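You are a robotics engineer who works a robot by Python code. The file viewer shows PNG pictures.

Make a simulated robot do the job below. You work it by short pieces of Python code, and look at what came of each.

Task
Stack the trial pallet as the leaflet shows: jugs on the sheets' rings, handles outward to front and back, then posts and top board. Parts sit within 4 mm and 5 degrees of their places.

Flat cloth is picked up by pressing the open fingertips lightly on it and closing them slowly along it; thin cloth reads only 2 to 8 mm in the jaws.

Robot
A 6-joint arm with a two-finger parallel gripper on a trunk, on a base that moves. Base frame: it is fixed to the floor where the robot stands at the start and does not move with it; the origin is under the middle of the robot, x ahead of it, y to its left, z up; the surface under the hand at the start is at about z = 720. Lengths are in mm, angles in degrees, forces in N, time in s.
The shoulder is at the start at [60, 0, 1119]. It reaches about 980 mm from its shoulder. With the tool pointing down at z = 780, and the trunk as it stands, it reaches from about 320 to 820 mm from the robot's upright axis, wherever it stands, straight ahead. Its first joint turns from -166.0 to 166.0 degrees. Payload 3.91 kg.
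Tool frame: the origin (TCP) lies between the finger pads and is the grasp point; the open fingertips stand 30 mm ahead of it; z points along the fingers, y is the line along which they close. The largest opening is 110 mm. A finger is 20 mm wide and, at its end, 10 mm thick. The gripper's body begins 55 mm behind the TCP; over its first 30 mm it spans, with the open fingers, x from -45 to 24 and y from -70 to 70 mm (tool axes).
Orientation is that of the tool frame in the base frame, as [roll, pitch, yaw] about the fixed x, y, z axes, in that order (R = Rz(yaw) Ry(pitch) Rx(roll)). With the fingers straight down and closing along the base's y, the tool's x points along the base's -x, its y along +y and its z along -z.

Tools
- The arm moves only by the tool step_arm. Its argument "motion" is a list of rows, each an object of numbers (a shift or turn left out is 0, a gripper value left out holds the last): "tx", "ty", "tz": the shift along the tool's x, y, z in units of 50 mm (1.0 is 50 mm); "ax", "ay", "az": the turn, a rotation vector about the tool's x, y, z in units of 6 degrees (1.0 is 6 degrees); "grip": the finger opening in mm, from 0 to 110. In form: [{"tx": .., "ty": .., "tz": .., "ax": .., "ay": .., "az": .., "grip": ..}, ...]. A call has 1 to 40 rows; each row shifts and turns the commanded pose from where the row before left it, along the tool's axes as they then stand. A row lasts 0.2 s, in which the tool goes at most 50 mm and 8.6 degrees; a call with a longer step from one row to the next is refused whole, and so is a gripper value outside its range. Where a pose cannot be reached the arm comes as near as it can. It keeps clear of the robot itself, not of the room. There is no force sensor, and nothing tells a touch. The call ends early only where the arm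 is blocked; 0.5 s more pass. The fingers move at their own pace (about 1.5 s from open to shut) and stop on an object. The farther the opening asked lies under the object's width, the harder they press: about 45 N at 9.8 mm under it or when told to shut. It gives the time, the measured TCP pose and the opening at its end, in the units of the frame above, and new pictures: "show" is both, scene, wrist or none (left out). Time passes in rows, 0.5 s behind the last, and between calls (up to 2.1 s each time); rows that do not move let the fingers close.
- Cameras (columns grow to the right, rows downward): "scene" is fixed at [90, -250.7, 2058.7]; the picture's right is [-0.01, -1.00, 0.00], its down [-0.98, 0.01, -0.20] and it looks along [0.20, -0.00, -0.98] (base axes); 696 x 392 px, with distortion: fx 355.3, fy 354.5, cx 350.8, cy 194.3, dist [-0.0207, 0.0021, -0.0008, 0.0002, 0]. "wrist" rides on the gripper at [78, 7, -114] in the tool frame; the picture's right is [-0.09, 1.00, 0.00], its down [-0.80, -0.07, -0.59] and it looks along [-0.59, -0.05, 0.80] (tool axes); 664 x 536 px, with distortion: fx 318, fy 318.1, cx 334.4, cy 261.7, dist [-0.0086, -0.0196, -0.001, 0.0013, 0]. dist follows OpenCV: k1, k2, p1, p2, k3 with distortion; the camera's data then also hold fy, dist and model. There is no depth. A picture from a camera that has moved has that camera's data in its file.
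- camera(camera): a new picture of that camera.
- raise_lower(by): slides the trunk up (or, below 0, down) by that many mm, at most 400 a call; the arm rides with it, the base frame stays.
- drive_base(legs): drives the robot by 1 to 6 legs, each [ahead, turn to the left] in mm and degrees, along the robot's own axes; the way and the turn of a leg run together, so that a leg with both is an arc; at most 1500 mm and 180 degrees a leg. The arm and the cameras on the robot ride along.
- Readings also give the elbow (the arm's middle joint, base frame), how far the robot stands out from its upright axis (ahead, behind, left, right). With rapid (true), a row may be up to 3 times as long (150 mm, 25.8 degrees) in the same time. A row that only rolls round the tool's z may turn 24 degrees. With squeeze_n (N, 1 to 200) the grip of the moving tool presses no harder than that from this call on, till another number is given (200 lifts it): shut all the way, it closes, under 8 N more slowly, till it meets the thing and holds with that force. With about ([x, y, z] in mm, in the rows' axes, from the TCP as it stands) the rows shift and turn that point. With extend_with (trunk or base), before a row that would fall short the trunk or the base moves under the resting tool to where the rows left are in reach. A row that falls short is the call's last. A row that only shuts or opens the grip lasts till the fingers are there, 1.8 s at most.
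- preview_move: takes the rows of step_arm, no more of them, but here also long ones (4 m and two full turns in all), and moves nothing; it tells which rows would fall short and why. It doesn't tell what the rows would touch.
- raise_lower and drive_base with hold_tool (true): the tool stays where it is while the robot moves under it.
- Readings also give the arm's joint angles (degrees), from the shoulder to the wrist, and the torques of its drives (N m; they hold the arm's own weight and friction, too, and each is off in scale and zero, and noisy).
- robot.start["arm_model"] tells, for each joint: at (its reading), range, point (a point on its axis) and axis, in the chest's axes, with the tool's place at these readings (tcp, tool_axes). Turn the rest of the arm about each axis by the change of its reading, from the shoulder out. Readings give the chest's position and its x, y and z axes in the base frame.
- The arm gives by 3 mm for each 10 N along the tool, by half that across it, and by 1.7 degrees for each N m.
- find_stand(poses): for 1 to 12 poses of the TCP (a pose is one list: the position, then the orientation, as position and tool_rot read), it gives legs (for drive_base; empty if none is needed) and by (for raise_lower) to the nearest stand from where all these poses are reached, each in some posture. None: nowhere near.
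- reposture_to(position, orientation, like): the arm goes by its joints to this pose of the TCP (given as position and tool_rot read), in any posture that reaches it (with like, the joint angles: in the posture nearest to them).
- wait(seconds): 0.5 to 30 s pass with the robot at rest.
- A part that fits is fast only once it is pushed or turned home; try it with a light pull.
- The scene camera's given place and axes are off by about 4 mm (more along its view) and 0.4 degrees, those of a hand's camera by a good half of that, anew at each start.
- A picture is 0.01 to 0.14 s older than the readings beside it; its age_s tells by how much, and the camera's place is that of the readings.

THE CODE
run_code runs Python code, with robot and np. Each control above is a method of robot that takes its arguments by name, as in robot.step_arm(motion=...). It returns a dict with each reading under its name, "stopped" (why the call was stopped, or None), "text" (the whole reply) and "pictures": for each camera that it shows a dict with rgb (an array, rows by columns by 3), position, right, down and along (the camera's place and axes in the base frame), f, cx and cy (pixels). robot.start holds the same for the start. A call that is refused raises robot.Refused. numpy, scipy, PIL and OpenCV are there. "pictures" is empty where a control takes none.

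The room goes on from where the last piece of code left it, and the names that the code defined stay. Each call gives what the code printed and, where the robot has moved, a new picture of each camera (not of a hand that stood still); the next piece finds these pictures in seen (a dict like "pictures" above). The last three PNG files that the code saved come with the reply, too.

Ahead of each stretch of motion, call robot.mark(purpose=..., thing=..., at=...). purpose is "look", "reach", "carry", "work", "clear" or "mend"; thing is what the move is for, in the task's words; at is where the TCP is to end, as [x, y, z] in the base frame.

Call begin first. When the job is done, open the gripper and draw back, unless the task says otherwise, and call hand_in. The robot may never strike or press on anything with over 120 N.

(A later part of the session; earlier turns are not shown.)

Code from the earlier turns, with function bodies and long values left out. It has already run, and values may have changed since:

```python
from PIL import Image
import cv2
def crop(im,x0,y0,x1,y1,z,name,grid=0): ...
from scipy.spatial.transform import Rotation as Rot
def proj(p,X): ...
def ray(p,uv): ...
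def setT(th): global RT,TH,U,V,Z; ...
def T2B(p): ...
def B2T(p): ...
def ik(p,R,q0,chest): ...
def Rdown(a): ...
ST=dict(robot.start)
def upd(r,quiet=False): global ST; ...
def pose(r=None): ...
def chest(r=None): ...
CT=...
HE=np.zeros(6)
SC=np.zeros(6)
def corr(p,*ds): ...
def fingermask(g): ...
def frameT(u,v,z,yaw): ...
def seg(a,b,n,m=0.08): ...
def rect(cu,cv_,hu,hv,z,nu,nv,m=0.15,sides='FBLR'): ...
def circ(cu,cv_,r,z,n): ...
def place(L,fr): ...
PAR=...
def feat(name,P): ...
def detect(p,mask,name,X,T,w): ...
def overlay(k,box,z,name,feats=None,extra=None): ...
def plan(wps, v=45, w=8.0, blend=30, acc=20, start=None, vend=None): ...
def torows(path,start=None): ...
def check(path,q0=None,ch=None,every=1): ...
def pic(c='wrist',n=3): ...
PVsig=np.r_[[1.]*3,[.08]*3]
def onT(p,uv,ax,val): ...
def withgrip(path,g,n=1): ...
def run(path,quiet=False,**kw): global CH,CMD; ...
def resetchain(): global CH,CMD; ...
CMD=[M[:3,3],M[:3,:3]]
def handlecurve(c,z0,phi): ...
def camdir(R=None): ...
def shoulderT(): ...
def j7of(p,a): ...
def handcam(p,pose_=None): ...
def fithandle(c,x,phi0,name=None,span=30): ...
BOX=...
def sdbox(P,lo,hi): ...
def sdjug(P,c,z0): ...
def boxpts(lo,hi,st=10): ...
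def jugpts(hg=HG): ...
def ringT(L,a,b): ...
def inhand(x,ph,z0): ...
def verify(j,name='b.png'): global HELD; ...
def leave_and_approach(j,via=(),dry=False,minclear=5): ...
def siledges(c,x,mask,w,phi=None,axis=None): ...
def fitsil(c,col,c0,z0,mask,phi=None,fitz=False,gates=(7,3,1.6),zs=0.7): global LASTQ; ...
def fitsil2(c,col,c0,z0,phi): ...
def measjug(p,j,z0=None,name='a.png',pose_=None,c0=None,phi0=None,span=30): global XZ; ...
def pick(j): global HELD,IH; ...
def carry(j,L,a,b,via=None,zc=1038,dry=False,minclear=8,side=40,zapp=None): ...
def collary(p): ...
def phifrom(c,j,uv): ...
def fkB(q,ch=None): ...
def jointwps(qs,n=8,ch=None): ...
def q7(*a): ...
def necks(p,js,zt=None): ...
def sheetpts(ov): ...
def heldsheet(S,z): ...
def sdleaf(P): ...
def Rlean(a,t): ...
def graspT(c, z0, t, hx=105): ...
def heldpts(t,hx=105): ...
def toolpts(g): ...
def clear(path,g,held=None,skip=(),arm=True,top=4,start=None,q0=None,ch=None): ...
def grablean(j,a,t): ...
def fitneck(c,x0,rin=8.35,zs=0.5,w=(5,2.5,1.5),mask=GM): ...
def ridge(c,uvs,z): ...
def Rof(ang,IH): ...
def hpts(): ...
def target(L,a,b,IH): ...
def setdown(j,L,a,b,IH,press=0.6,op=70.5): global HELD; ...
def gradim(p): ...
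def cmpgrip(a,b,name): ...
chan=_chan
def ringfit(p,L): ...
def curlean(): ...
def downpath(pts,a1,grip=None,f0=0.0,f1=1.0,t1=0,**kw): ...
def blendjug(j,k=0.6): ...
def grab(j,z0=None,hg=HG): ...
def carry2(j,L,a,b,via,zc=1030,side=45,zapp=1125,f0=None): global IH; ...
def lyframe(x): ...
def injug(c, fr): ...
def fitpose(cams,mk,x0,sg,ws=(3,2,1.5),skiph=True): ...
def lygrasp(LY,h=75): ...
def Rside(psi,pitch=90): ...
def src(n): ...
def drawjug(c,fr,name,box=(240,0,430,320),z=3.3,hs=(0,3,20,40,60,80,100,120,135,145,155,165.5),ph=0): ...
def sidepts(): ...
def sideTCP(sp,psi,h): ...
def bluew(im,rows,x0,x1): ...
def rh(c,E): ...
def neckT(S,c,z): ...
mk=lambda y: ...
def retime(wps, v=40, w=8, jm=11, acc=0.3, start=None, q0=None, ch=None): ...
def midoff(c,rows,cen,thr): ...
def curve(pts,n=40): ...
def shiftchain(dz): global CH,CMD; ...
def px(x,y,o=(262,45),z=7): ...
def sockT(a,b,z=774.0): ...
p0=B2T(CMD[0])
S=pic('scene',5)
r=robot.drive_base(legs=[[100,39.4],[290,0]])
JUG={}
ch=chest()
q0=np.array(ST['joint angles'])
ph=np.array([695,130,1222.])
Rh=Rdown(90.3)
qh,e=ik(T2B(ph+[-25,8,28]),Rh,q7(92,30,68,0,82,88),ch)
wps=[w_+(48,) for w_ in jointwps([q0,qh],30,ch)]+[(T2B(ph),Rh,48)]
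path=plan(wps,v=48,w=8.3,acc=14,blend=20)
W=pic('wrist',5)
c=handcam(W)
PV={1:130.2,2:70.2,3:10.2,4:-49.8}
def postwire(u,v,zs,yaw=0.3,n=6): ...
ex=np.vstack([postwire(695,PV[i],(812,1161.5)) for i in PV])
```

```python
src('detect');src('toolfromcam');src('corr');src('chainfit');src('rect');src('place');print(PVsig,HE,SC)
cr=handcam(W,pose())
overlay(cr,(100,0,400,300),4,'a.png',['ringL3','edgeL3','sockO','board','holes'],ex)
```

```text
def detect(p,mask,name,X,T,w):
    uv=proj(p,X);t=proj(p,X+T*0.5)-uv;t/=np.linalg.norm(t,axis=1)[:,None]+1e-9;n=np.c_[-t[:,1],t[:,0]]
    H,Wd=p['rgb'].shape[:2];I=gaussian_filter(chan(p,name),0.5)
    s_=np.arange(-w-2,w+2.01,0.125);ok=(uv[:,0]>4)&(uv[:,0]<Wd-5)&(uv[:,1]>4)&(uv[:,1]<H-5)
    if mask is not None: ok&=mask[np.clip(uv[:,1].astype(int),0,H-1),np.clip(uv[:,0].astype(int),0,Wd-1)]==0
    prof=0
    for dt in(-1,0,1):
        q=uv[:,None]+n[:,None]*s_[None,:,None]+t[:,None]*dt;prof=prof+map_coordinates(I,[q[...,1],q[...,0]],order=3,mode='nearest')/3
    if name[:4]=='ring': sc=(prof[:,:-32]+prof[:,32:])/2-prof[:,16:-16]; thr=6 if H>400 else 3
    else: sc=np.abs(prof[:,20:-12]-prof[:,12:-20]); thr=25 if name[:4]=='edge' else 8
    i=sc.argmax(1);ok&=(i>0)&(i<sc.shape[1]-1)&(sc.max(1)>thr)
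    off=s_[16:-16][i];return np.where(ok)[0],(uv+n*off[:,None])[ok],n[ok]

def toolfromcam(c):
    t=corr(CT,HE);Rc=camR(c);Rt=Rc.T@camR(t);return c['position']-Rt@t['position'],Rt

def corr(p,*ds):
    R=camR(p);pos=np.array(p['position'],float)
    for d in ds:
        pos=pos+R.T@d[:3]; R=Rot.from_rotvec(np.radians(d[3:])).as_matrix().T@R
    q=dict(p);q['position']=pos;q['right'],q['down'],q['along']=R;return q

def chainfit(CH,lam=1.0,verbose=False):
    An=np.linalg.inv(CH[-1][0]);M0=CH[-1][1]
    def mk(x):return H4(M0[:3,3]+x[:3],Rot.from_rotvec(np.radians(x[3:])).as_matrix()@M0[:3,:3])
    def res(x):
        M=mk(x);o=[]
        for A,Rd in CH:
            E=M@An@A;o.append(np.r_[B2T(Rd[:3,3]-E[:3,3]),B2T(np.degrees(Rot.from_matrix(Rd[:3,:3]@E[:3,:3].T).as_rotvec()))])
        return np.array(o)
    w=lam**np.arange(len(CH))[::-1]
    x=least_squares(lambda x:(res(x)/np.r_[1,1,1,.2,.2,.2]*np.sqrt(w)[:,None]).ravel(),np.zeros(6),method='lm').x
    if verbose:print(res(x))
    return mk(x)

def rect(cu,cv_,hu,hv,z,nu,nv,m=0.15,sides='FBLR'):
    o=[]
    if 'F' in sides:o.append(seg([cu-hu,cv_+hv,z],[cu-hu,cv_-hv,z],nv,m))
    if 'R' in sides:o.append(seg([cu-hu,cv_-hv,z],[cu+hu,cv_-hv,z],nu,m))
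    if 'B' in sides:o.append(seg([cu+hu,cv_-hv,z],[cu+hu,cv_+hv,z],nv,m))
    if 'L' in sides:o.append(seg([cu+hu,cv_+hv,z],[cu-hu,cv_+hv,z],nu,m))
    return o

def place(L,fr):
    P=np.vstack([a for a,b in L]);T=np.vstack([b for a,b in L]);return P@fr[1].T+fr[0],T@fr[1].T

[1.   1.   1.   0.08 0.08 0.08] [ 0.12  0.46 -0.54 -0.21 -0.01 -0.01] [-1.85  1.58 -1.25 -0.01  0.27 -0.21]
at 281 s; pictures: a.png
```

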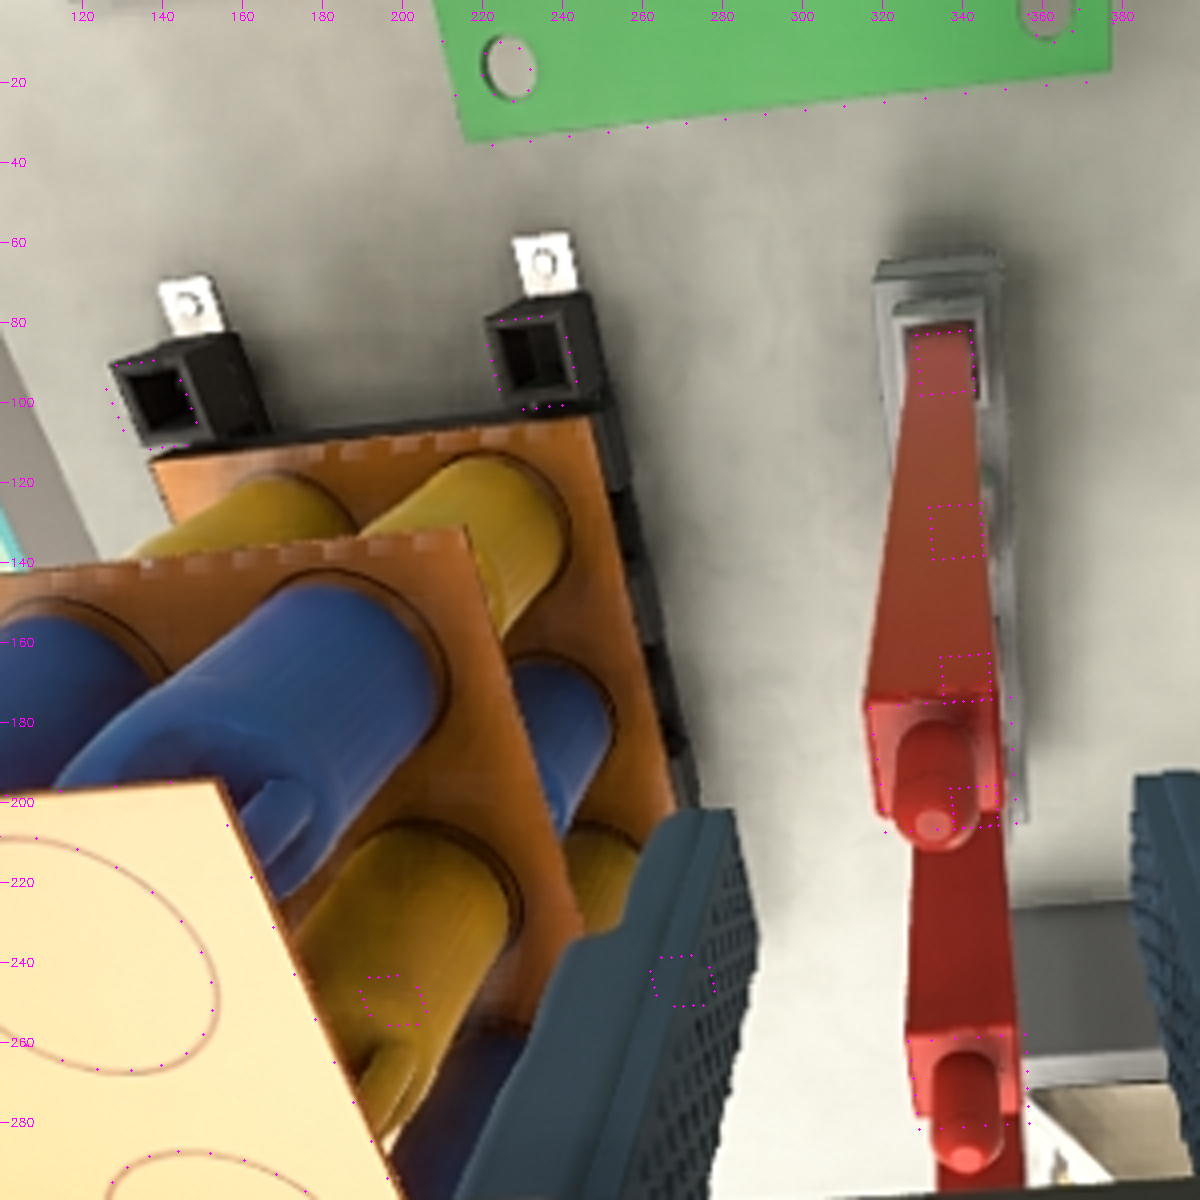

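```python
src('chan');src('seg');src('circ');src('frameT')
_chan0=globals().get('_chan0',chan)
def chan(p,name):
    im=p['rgb'].astype(float)
    if name[:3]=='red':return im[...,0]-(im[...,1]+im[...,2])/2
    if name[:3]=='lum':return im.mean(-1)
    if name[:3]=='grn':return im[...,1]-(im[...,0]+im[...,2])/2
    if name[:3]=='drk':return 40*np.log(im.mean(-1)+12)
    return _chan0(p,name)
def solve(model,x0,sig,mask,ws=(3,2,1.2),s=0.35,verbose=True):
    x0=np.array(x0,float);x=x0.copy();sig=np.array(sig,float)
    for w in ws:
        c,F=model(x);obs=[detect(c,mask,nm,X,T,w) for nm,X,T in F]
        def rr(x):
            c,F=model(x);return [((proj(c,X[i])-uv)*n).sum(1) if len(i) else np.zeros(0) for (nm,X,T),(i,uv,n) in zip(F,obs)]
        for it in range(6):
            r=np.concatenate(rr(x));J=np.stack([(np.concatenate(rr(x+1e-3*e))-r)/1e-3 for e in np.eye(len(x))],1)
            Wt=1/(1+(r/(s*max(1,w*(1-it/4))))**2)/0.6**2;H=J.T@(J*Wt[:,None])+np.diag(1/sig**2);x=x-np.linalg.solve(H,J.T@(Wt*r)+(x-x0)/sig**2)
    sd=np.sqrt(np.diag(np.linalg.inv(H)))
    if verbose:print('x',x.round(2),'sd',sd.round(2),[(F[k][0],len(r),round(float(np.median(np.abs(r))),2)) for k,r in enumerate(rr(x)) if len(r)])
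    global LASTOBS;LASTOBS=obs
    return x
def dpose(P,d):return P[0]+T2B(d[:3]),Rot.from_rotvec(T2B(np.radians(d[3:6]))).as_matrix()@P[1]
def sockfeat(a,b,h=None,z=774,sides='FBLR',n=5):
    fr=frameT(PAR['pu'],PAR['pv'],z,PAR['pyaw']);h=h or PAR['so'];return place(rect(a*PAR['su'],b*PAR['sv'],h,h,0,n,n,0.2,sides),fr)
def showfit(model,x,box,z,name):
    c,F=model(x);im=crop(c,*box,z,name,20)
    for nm,X,T in F:
        for a in proj(c,X):cv2.circle(im,(int((a[0]-box[0]+.5)*z),int((a[1]-box[1]+.5)*z)),1,(0,255,255) if nm[:3]=='red' else (255,0,255),-1)
    Image.fromarray(im).save(name)
F0=[('ringL3',)+feat('ringL3',PAR),('edgeL1',)+feat('edgeL1:L',PAR),('edgeL2',)+feat('edgeL2:L',PAR),('grn',)+feat('board',PAR),('grn',)+feat('holes',PAR),('drk',)+sockfeat(1,1,11.4),('drk',)+sockfeat(-1,1,11.4),('drk',)+sockfeat(1,1,None,774,'F'),('drk',)+sockfeat(-1,1,None,774,'F')]
P0=[CMD[0].copy(),CMD[1].copy()];m=fingermask(48)
mod=lambda x:(handcam(W,dpose(P0,x)),F0)
d=solve(mod,np.zeros(6),[2,2,2,.3,.3,.3],m);showfit(mod,d,(0,0,400,330),3.5,'a.png')
print('reading',B2T(pose()[0]-CMD[0]),B2T(np.degrees(Rot.from_matrix(pose()[1]@CMD[1].T).as_rotvec())))
```

```text
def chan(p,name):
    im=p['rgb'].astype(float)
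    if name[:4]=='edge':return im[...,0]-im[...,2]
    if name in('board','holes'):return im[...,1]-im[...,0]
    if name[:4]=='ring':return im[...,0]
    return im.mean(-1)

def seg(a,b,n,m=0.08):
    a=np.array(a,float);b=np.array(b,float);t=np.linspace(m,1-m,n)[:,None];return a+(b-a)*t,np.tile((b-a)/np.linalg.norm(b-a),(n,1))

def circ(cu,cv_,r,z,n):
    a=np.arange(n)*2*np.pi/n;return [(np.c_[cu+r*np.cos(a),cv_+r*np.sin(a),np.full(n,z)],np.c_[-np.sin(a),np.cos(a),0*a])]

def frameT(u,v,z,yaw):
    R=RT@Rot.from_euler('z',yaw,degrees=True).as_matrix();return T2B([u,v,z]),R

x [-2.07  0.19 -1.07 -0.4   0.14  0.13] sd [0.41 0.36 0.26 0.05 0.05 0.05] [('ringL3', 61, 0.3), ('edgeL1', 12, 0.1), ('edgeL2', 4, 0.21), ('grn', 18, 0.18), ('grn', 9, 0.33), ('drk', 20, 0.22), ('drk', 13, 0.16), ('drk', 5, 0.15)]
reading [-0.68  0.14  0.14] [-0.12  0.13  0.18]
at 281 s; pictures: a.png
```

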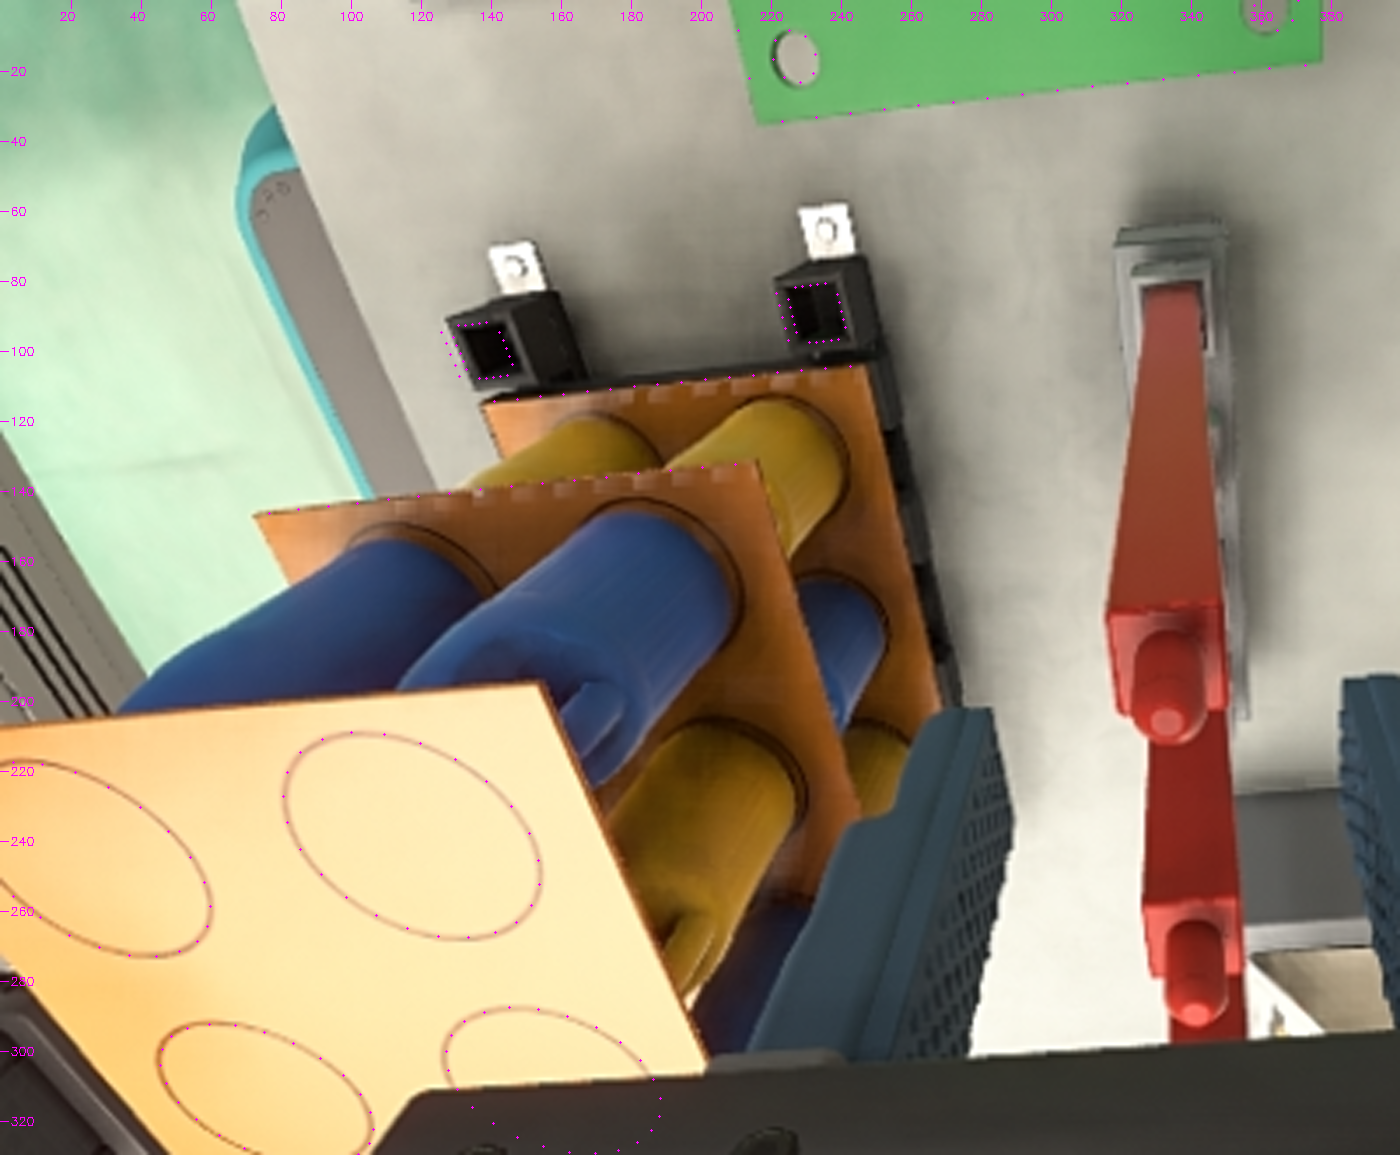

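```python
PL=385.0
def postfr(x):
    # x: u,v,z of the shoulder centre, yaw, du,dv of the foot against the top
    ax=np.array([-x[4],-x[5],PL]);ax/=np.linalg.norm(ax);e=np.array([np.cos(np.radians(x[3])),np.sin(np.radians(x[3])),0]);e-=ax*(e@ax);e/=np.linalg.norm(e)
    return T2B(x[:3]),RT@np.c_[e,np.cross(ax,e),ax]
def postfeat(x,side,z0=-330,z1=-8,top=True,n=24):
    fr=postfr(x);F=[('red',)+place([seg([s_*10,side*10,z0],[s_*10,side*10,z1],n,0.01) for s_ in(1,-1)],fr)]
    if top:
        F+=[('lum',)+place([seg([-10,side*10,0],[10,side*10,0],6,0.1)],fr),('red',)+place([seg([s_*10,side*9,0],[s_*10,-side*9,0],5,0.1) for s_ in(1,-1)],fr),('lum',)+place(circ(0,0,2.7,22.5,10),fr)]
    return F
c=handcam(W);mod=lambda x:(c,postfeat(x,1))
xp=solve(mod,[694.3,131,1161.5,0.3,0,0],[3,3,3,1,3,2],m);showfit(mod,xp,(290,60,380,220),7,'a.png')
print(onT(c,np.array([[332.7,205.5],[340.6,288.3]]),2,1184),onT(c,np.array([[326,81.3],[342.5,80.3]]),2,812))
```

```text
x [ 694.47  130.07 1159.34    0.5     0.65    0.39] sd [0.11 0.51 1.18 0.66 0.34 1.37] [('red', 48, 0.08), ('lum', 5, 0.41), ('red', 10, 0.07), ('lum', 7, 0.47)]
[[ 694.22  132.57 1184.  ]
 [ 694.41   73.73 1184.  ]] [[683.13 143.88 812.  ]
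 [707.08 143.22 812.  ]]
at 281 s; pictures: a.png
```

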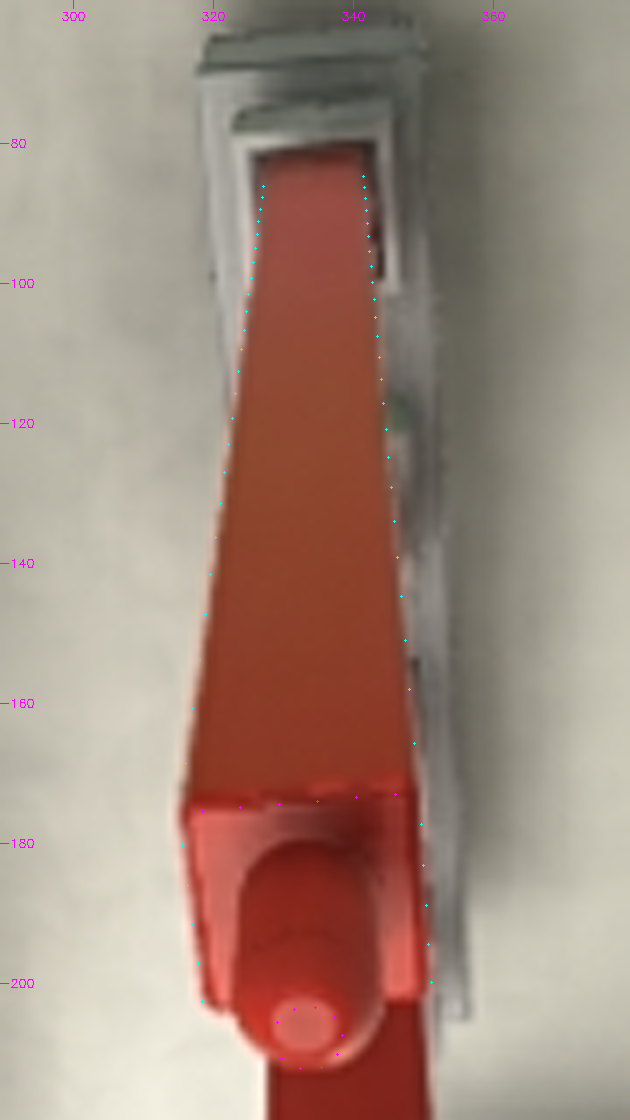

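```python
GD=15.0
pg=np.array([694.4,130.8,1160.3-GD]);Rg=Rdown(90.35)
path=plan([(T2B(pg+[0,0,25]),Rg),(T2B(pg),Rg)],v=30,acc=12,blend=6);assert check(path)[0]
robot.mark(purpose='reach',thing='post',at=T2B(pg).tolist())
run(withgrip(path,0),squeeze_n=30)
W=pic('wrist',5);WG=W;c=handcam(W);m=fingermask(ST['grip_width'])
mod=lambda x:(c,postfeat(x,1,z1=-55,top=False))
xg=solve(mod,[694.4,130.8,1160.3,0.35,0,0],[2,1,.01,.01,3,1],m);showfit(mod,xg,(280,60,390,310),4.5,'a.png')
```

```text
check True rows 5 min [86. 31. 69. -0. 70. 94.] max [86. 33. 77. -0. 80. 94.] end [86. 33. 77. -0. 70. 94.] maxstep [0. 1. 3. 0. 4. 0.] 0.0
  rows 6 t 283.7 TCP [ 693.96  128.97 1144.6 ] read-cmd [-0.44 -1.83 -0.7 ] [ 0.3  -0.1   0.05] grip 19.4 q [86 32 77  0 70 93] cz 1122.6
x [ 694.3   129.55 1160.3     0.35   -0.53   -0.44] sd [0.19 0.55 0.01 0.01 0.4  0.88] [('red', 46, 0.07)]
at 284 s; pictures: scene, wrist, a.png
```

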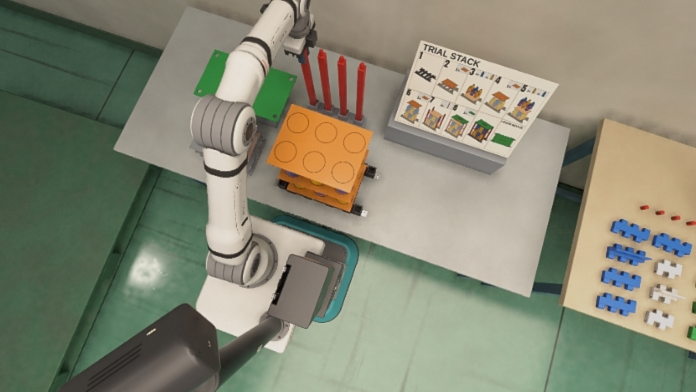

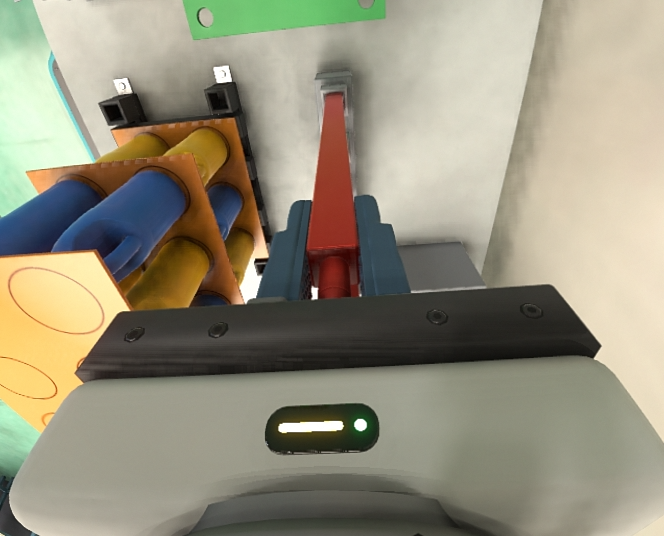

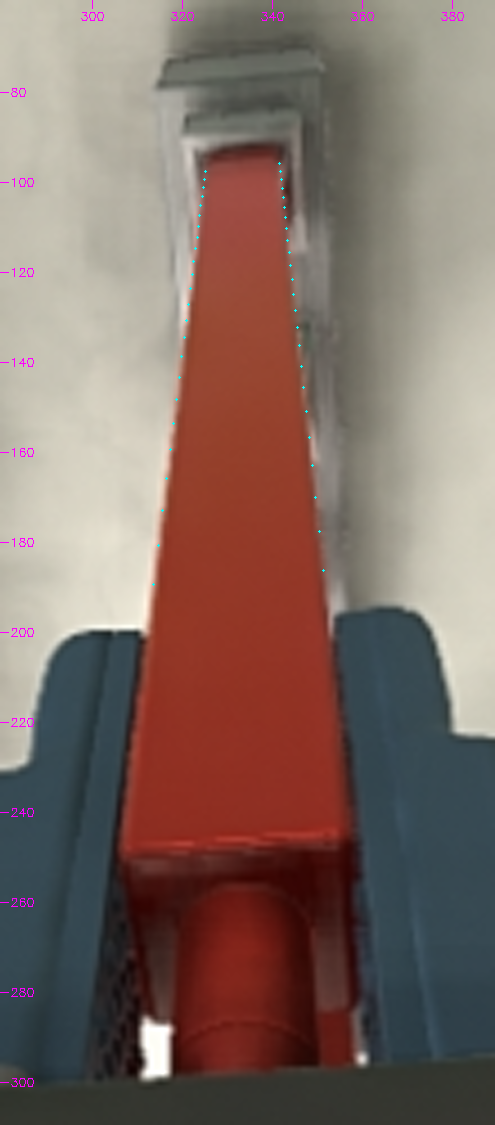

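```python
def postpts(L=435):return boxpts([-10,-10,-37],[10,10,L-GD],10)
p0=B2T(CMD[0]);s1=sockT(-1,1);R0=CMD[1].copy();Rg=Rdown(90.35);BOX.pop('post1')
path=plan([(T2B(p0+[0,0,125]),R0),(T2B([620,160,1265]),Rg),(T2B([430,163,1235]),Rg),(T2B([s1[0],s1[1]+6,1225]),Rg),(T2B([s1[0],s1[1],1208]),Rg)],v=34,acc=9,blend=20)
ok=check(path)[0];o=clear(path[3:],20,postpts(),start=path[2][:2],skip=('rack',),top=6)
for p_,R_,g_ in path:print(B2T(p_).round(),end='')
print(robot.preview_move(motion=torows(path))['text'][:200]);assert ok and o[0][0]>8
robot.mark(purpose='carry',thing='post',at=T2B([s1[0],s1[1],1109]).tolist())
run(path);W=pic('wrist',6);c=handcam(W);crop(W,290,50,380,130,12,'a.png',10);S=pic('scene',4);crop(S,230,100,330,210,8,'b.png',10);
```

```text
check True rows 18 min [ 78. -15.  64.  -0.  68.  94.] max [ 86.  32. 127.   0.  87. 102.] end [ 80. -15. 127.  -0.  68. 100.] maxstep [2. 5. 8. 0. 5. 1.] 0.0
clear [(11.4, 'held', 'stack', 15.0), (22.0, 'held', 'pallet', 15.0), (38.9, 'held', 'board', 7.0), (40.8, 'fing', 'post2', 0.5), (40.8, 'held', 'post2', 0.5), (63.9, 'held', 'table', 0.5)]
[ 694.  130. 1151.][ 694.  130. 1166.][ 694.  130. 1189.][ 694.  130. 1221.][ 694.  130. 1254.][ 678.  137. 1269.][ 648.  149. 1267.][ 617.  159. 1264.][ 585.  161. 1259.][ 552.  161. 1254.][ 520.  162. 1249.][ 487.  162. 1244.][ 455.  163. 1239.][ 423.  160. 1234.][ 394.  150. 1229.][ 377.  143. 1221.][ 372.  138. 1213.][ 372.  136. 1208.]every row is in reach
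  rows 18 t 287.7 TCP [ 370.07  136.68 1208.4 ] read-cmd [-1.6   0.24  0.4 ] [0.1  0.2  0.25] grip 19.4 q [ 80 -15 128   0  68 100] cz 1122.6
at 288 s; pictures: scene, wrist, a.png, b.png
```

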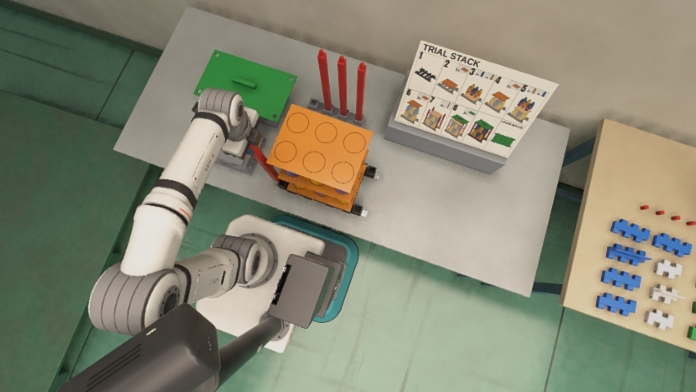

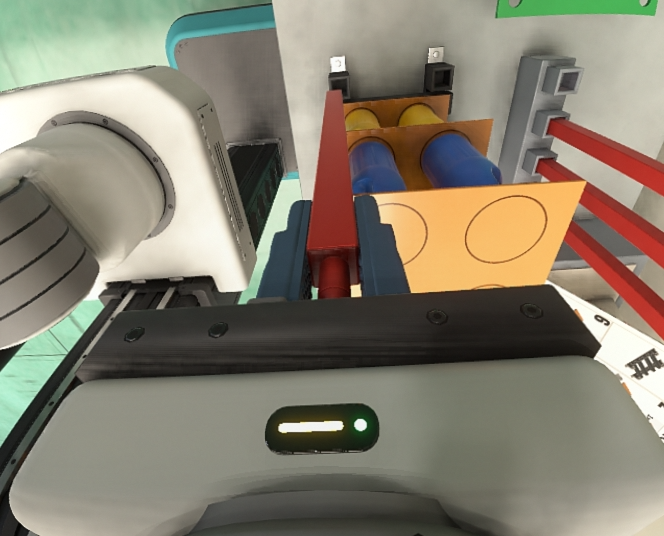

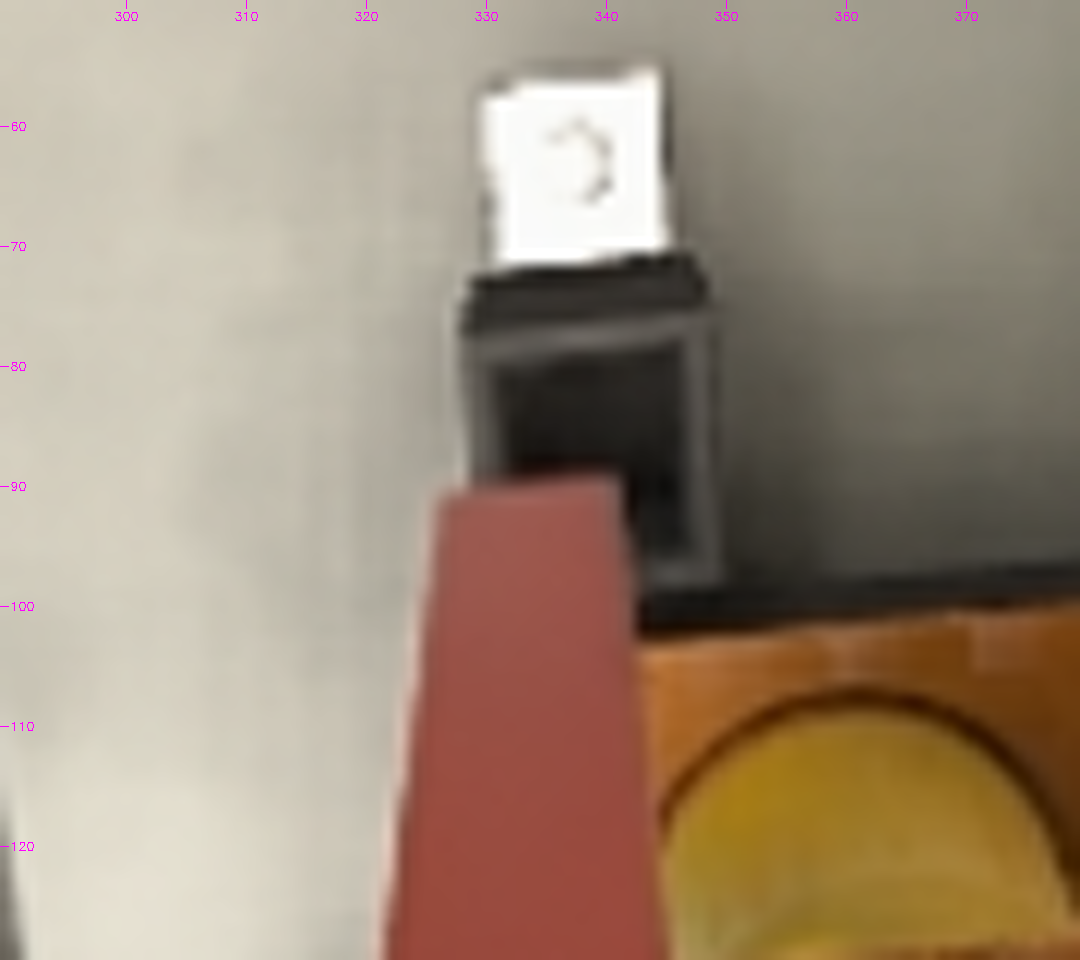

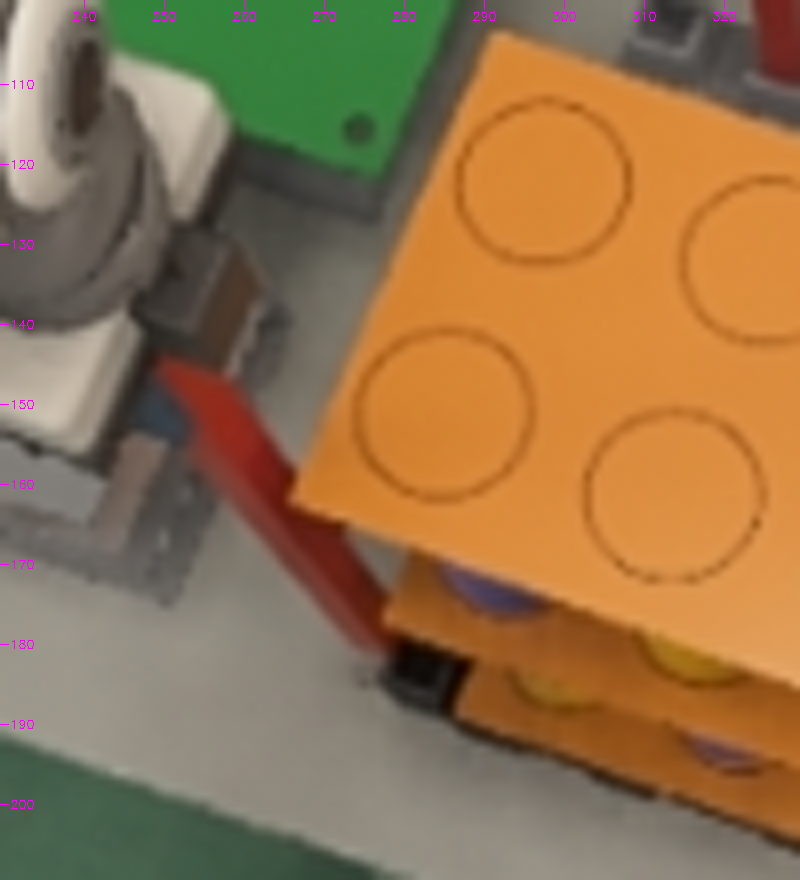

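```python
m=fingermask(20);cv2.fillPoly(m,[np.array([[322,86],[344,85],[360,250],[302,250]],np.int32)],1)
def F0f(zs,si):return [('ringL3',)+feat('ringL3',PAR),('edgeL1',)+feat('edgeL1:L',PAR),('edgeL2',)+feat('edgeL2:L',PAR),('edgeL3',)+feat('edgeL3:LB',PAR),('grn',)+feat('board',PAR),('grn',)+feat('holes',PAR),('drk',)+sockfeat(1,1,si,zs),('drk',)+sockfeat(-1,1,si,zs)]
P0=[CMD[0].copy(),CMD[1].copy()]
mod=lambda x:(handcam(W,dpose(P0,x)),F0f(x[6],x[7]))
d=solve(mod,[-2,0,0,0,0.5,0,773,11.3],[2,2,2,.5,.5,.3,3,1],m,ws=(4,3,2,1.2));showfit(mod,d,(300,0,664,290),4,'a.png')
print('reading',B2T(pose()[0]-CMD[0]),B2T(np.degrees(Rot.from_matrix(pose()[1]@CMD[1].T).as_rotvec())),B2T(CMD[0]),B2T(CMD[1][:,2]))
cl=handcam(W,dpose(P0,d));cs=corr(S,SC)
for z in (800,820,830,840,850):print(z,onT(cl,np.array([[326.0,90.2],[340.6,88.8]]),2,z).round(1).tolist(),onT(cs,np.array([[230+371/8-.5,100+650/8-.5]]),2,z))
print(ST['chest axes'])
```

```text
x [ -1.36   1.42  -0.12  -0.29   0.7    0.05 774.13  11.37] sd [0.33 0.44 0.41 0.06 0.08 0.07 1.45 0.25] [('ringL3', 33, 0.16), ('edgeL1', 13, 0.11), ('edgeL2', 3, 1.12), ('edgeL3', 7, 0.35), ('grn', 16, 0.06), ('grn', 2, 0.74), ('drk', 15, 0.28), ('drk', 12, 0.26)]
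reading [-1.13  0.21  0.22] [0.09 0.16 0.22] [ 371.2   136.47 1208.18] [-0.  0. -1.]
800 [[352.4, 138.4, 800.0], [373.9, 138.5, 800.0]] [[368.06 152.47 800.  ]]
820 [[353.4, 141.3, 820.0], [374.0, 141.5, 820.0]] [[364.9  146.83 820.  ]]
830 [[353.9, 142.8, 830.0], [374.1, 143.0, 830.0]] [[363.32 144.01 830.  ]]
840 [[354.4, 144.3, 840.0], [374.2, 144.5, 840.0]] [[361.74 141.19 840.  ]]
850 [[354.8, 145.8, 850.0], [374.3, 146.0, 850.0]] [[360.16 138.37 850.  ]]
[[0.3413, 0.94, 0.0], [-0.94, 0.3413, 0.0], [0.0, 0.0, 1.0]]
at 288 s; pictures: a.png
```

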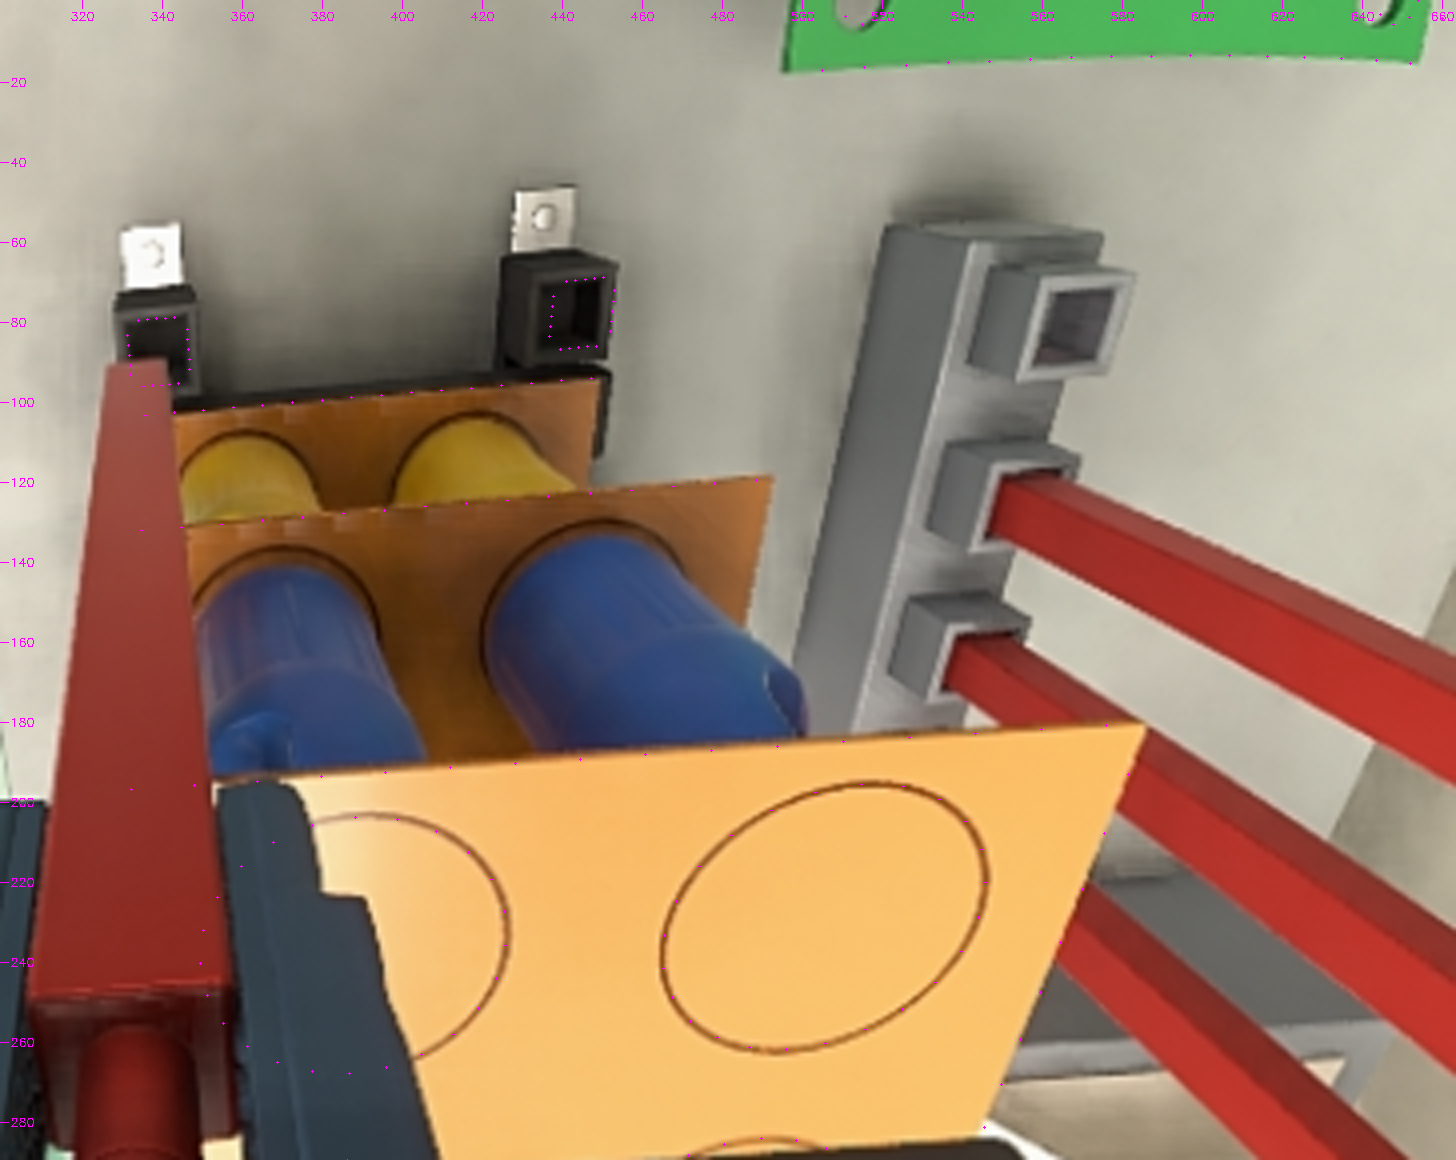

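```python
def P4(x,y):return [300+x/4-.5,y/4-.5]
print('rack',onT(cl,np.array([P4(1040,273),P4(995,266),P4(1013,380),P4(970,368),P4(968,243),P4(886,228)]),0,679))
print('pallet sock',onT(cl,np.array([P4(530,272),P4(502,258)]),0,515.3))
Pt,Rt=dpose(P0,d)
# shoulder edge of the held post in the tool frame
ct=corr(CT,HE)
for nm,uv in (('sh',[[306.7,248.2],[356.2,244.3]]),('far',[[311.5,286],[358,283.5]]),('foot',[[326.0,90.2],[340.6,88.8]])):
    D=ray(ct,np.array(uv));O=ct['position']
    # scale so that the two corners are 20 mm apart at one tool z
    A=D/D[:,2:3];k=20/np.linalg.norm(A[0]-A[1]);print(nm,(O+A*k).round(1).tolist())
ims=[]
for L in (375,385,395):
    X=np.vstack([seg([a,b,-GD],[a,b,L-GD],30,0)[0] for a,b in((9.3,-10),(-10.7,-10),(-10.7,10))]+[seg([9.3,-10,L-GD],[-10.7,-10,L-GD],5,0)[0],seg([-10.7,10,L-GD],[-10.7,-10,L-GD],5,0)[0]])@Rt.T+Pt
    overlay(cs,(262,165,292,195),16,'a.png',[],X);ims.append(np.array(Image.open('a.png')))
Image.fromarray(np.hstack(ims)).save('a.png');print(B2T(Rt[:,1]))
```

```text
rack [[679.   145.91 810.97]
 [679.   144.92 781.21]
 [679.   111.67 812.05]
 [679.   110.63 781.75]
 [679.   150.28 758.6 ]
 [679.   149.71 690.26]]
pallet sock [[515.3  150.37 754.1 ]
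 [515.3  150.53 704.24]]
sh [[6.7, -10.4, -8.6], [6.9, 9.6, -8.6]]
far [[-11.1, -10.6, -11.3], [-11.4, 9.4, -11.3]]
foot [[7.7, -10.9, 372.5], [7.6, 9.1, 372.5]]
[ 1.    0.01 -0.01]
at 288 s; pictures: a.png
```

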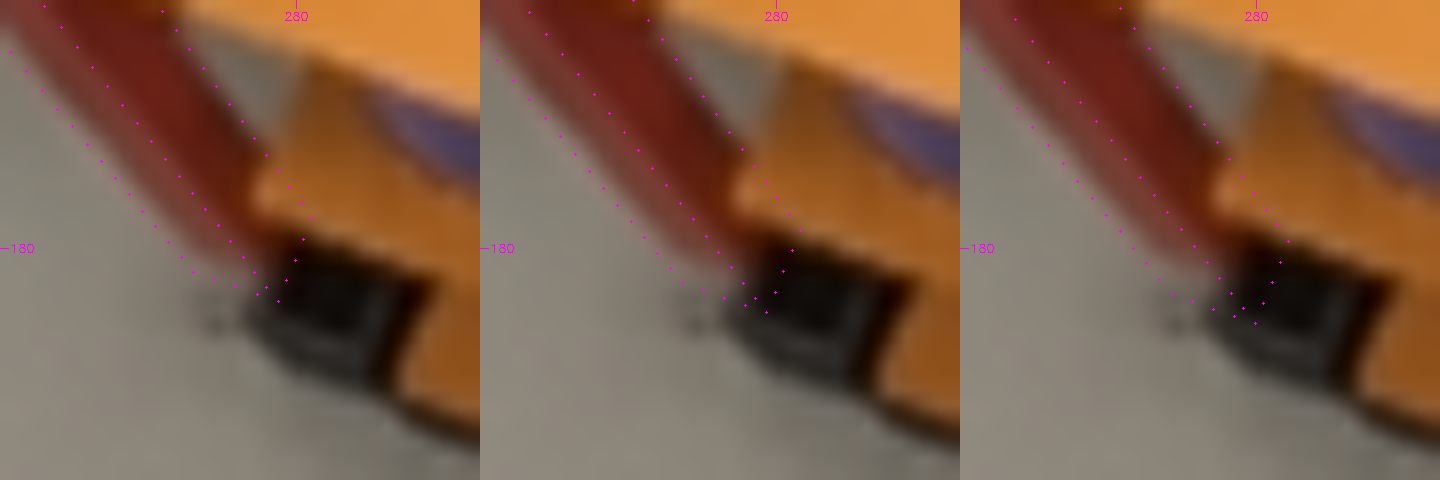

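```python
FOOT=np.array([-1.0,-0.9,363.])
def cmdfor(Preal,Rreal,d):
    return Preal-T2B(d[:3]),Rot.from_rotvec(T2B(np.radians(d[3:6]))).as_matrix().T@Rreal
Rr=Rdown(90.35);Pr=T2B(sockT(-1,1,774+8))-Rr@FOOT
tp,tR=cmdfor(Pr,Rr,d);print(B2T(tp-CMD[0]))
path=plan([(tp+Z*22,tR),(tp,tR)],v=20,acc=8,blend=6);assert check(path)[0]
run(path);W=pic('wrist',6);c=handcam(W);crop(W,305,60,365,120,18,'b.png',10)
P0=[CMD[0].copy(),CMD[1].copy()];mod=lambda x:(handcam(W,dpose(P0,x)),F0f(774,11.35))
d=solve(mod,d[:6],[2,2,2,.5,.5,.3],m,ws=(3,2,1.2));showfit(mod,d,(300,0,664,290),4,'a.png')
Pt,Rt=dpose(P0,d);print('foot - socket',B2T(Pt+Rt@FOOT)-sockT(-1,1),'lean',B2T(Rt[:,2])*57.3)
```

```text
[  2.72  -0.44 -63.06]
check True rows 6 min [ 80. -15. 128.   0.  56.  99.] max [ 81. -11. 135.   0.  67. 100.] end [ 81. -11. 135.   0.  56.  99.] maxstep [0. 1. 2. 0. 3. 0.] 0.0
  rows 6 t 289.3 TCP [ 372.95  135.51 1145.4 ] read-cmd [-0.97 -0.52  0.28] [ 0.02 -0.1  -0.3 ] grip 19.4 q [ 81 -12 135   0  56  99] cz 1122.6
x [-2.11  0.79  1.13 -0.31  0.4  -0.37] sd [0.33 0.5  0.4  0.06 0.07 0.09] [('ringL3', 16, 0.06), ('edgeL1', 11, 0.05), ('edgeL3', 2, 0.06), ('grn', 13, 0.06), ('drk', 13, 0.35)]
foot - socket [ 0.93 -0.83  9.31] lean [  0.31  -0.02 -57.3 ]
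at 289 s; pictures: scene, wrist, b.png, a.png
```

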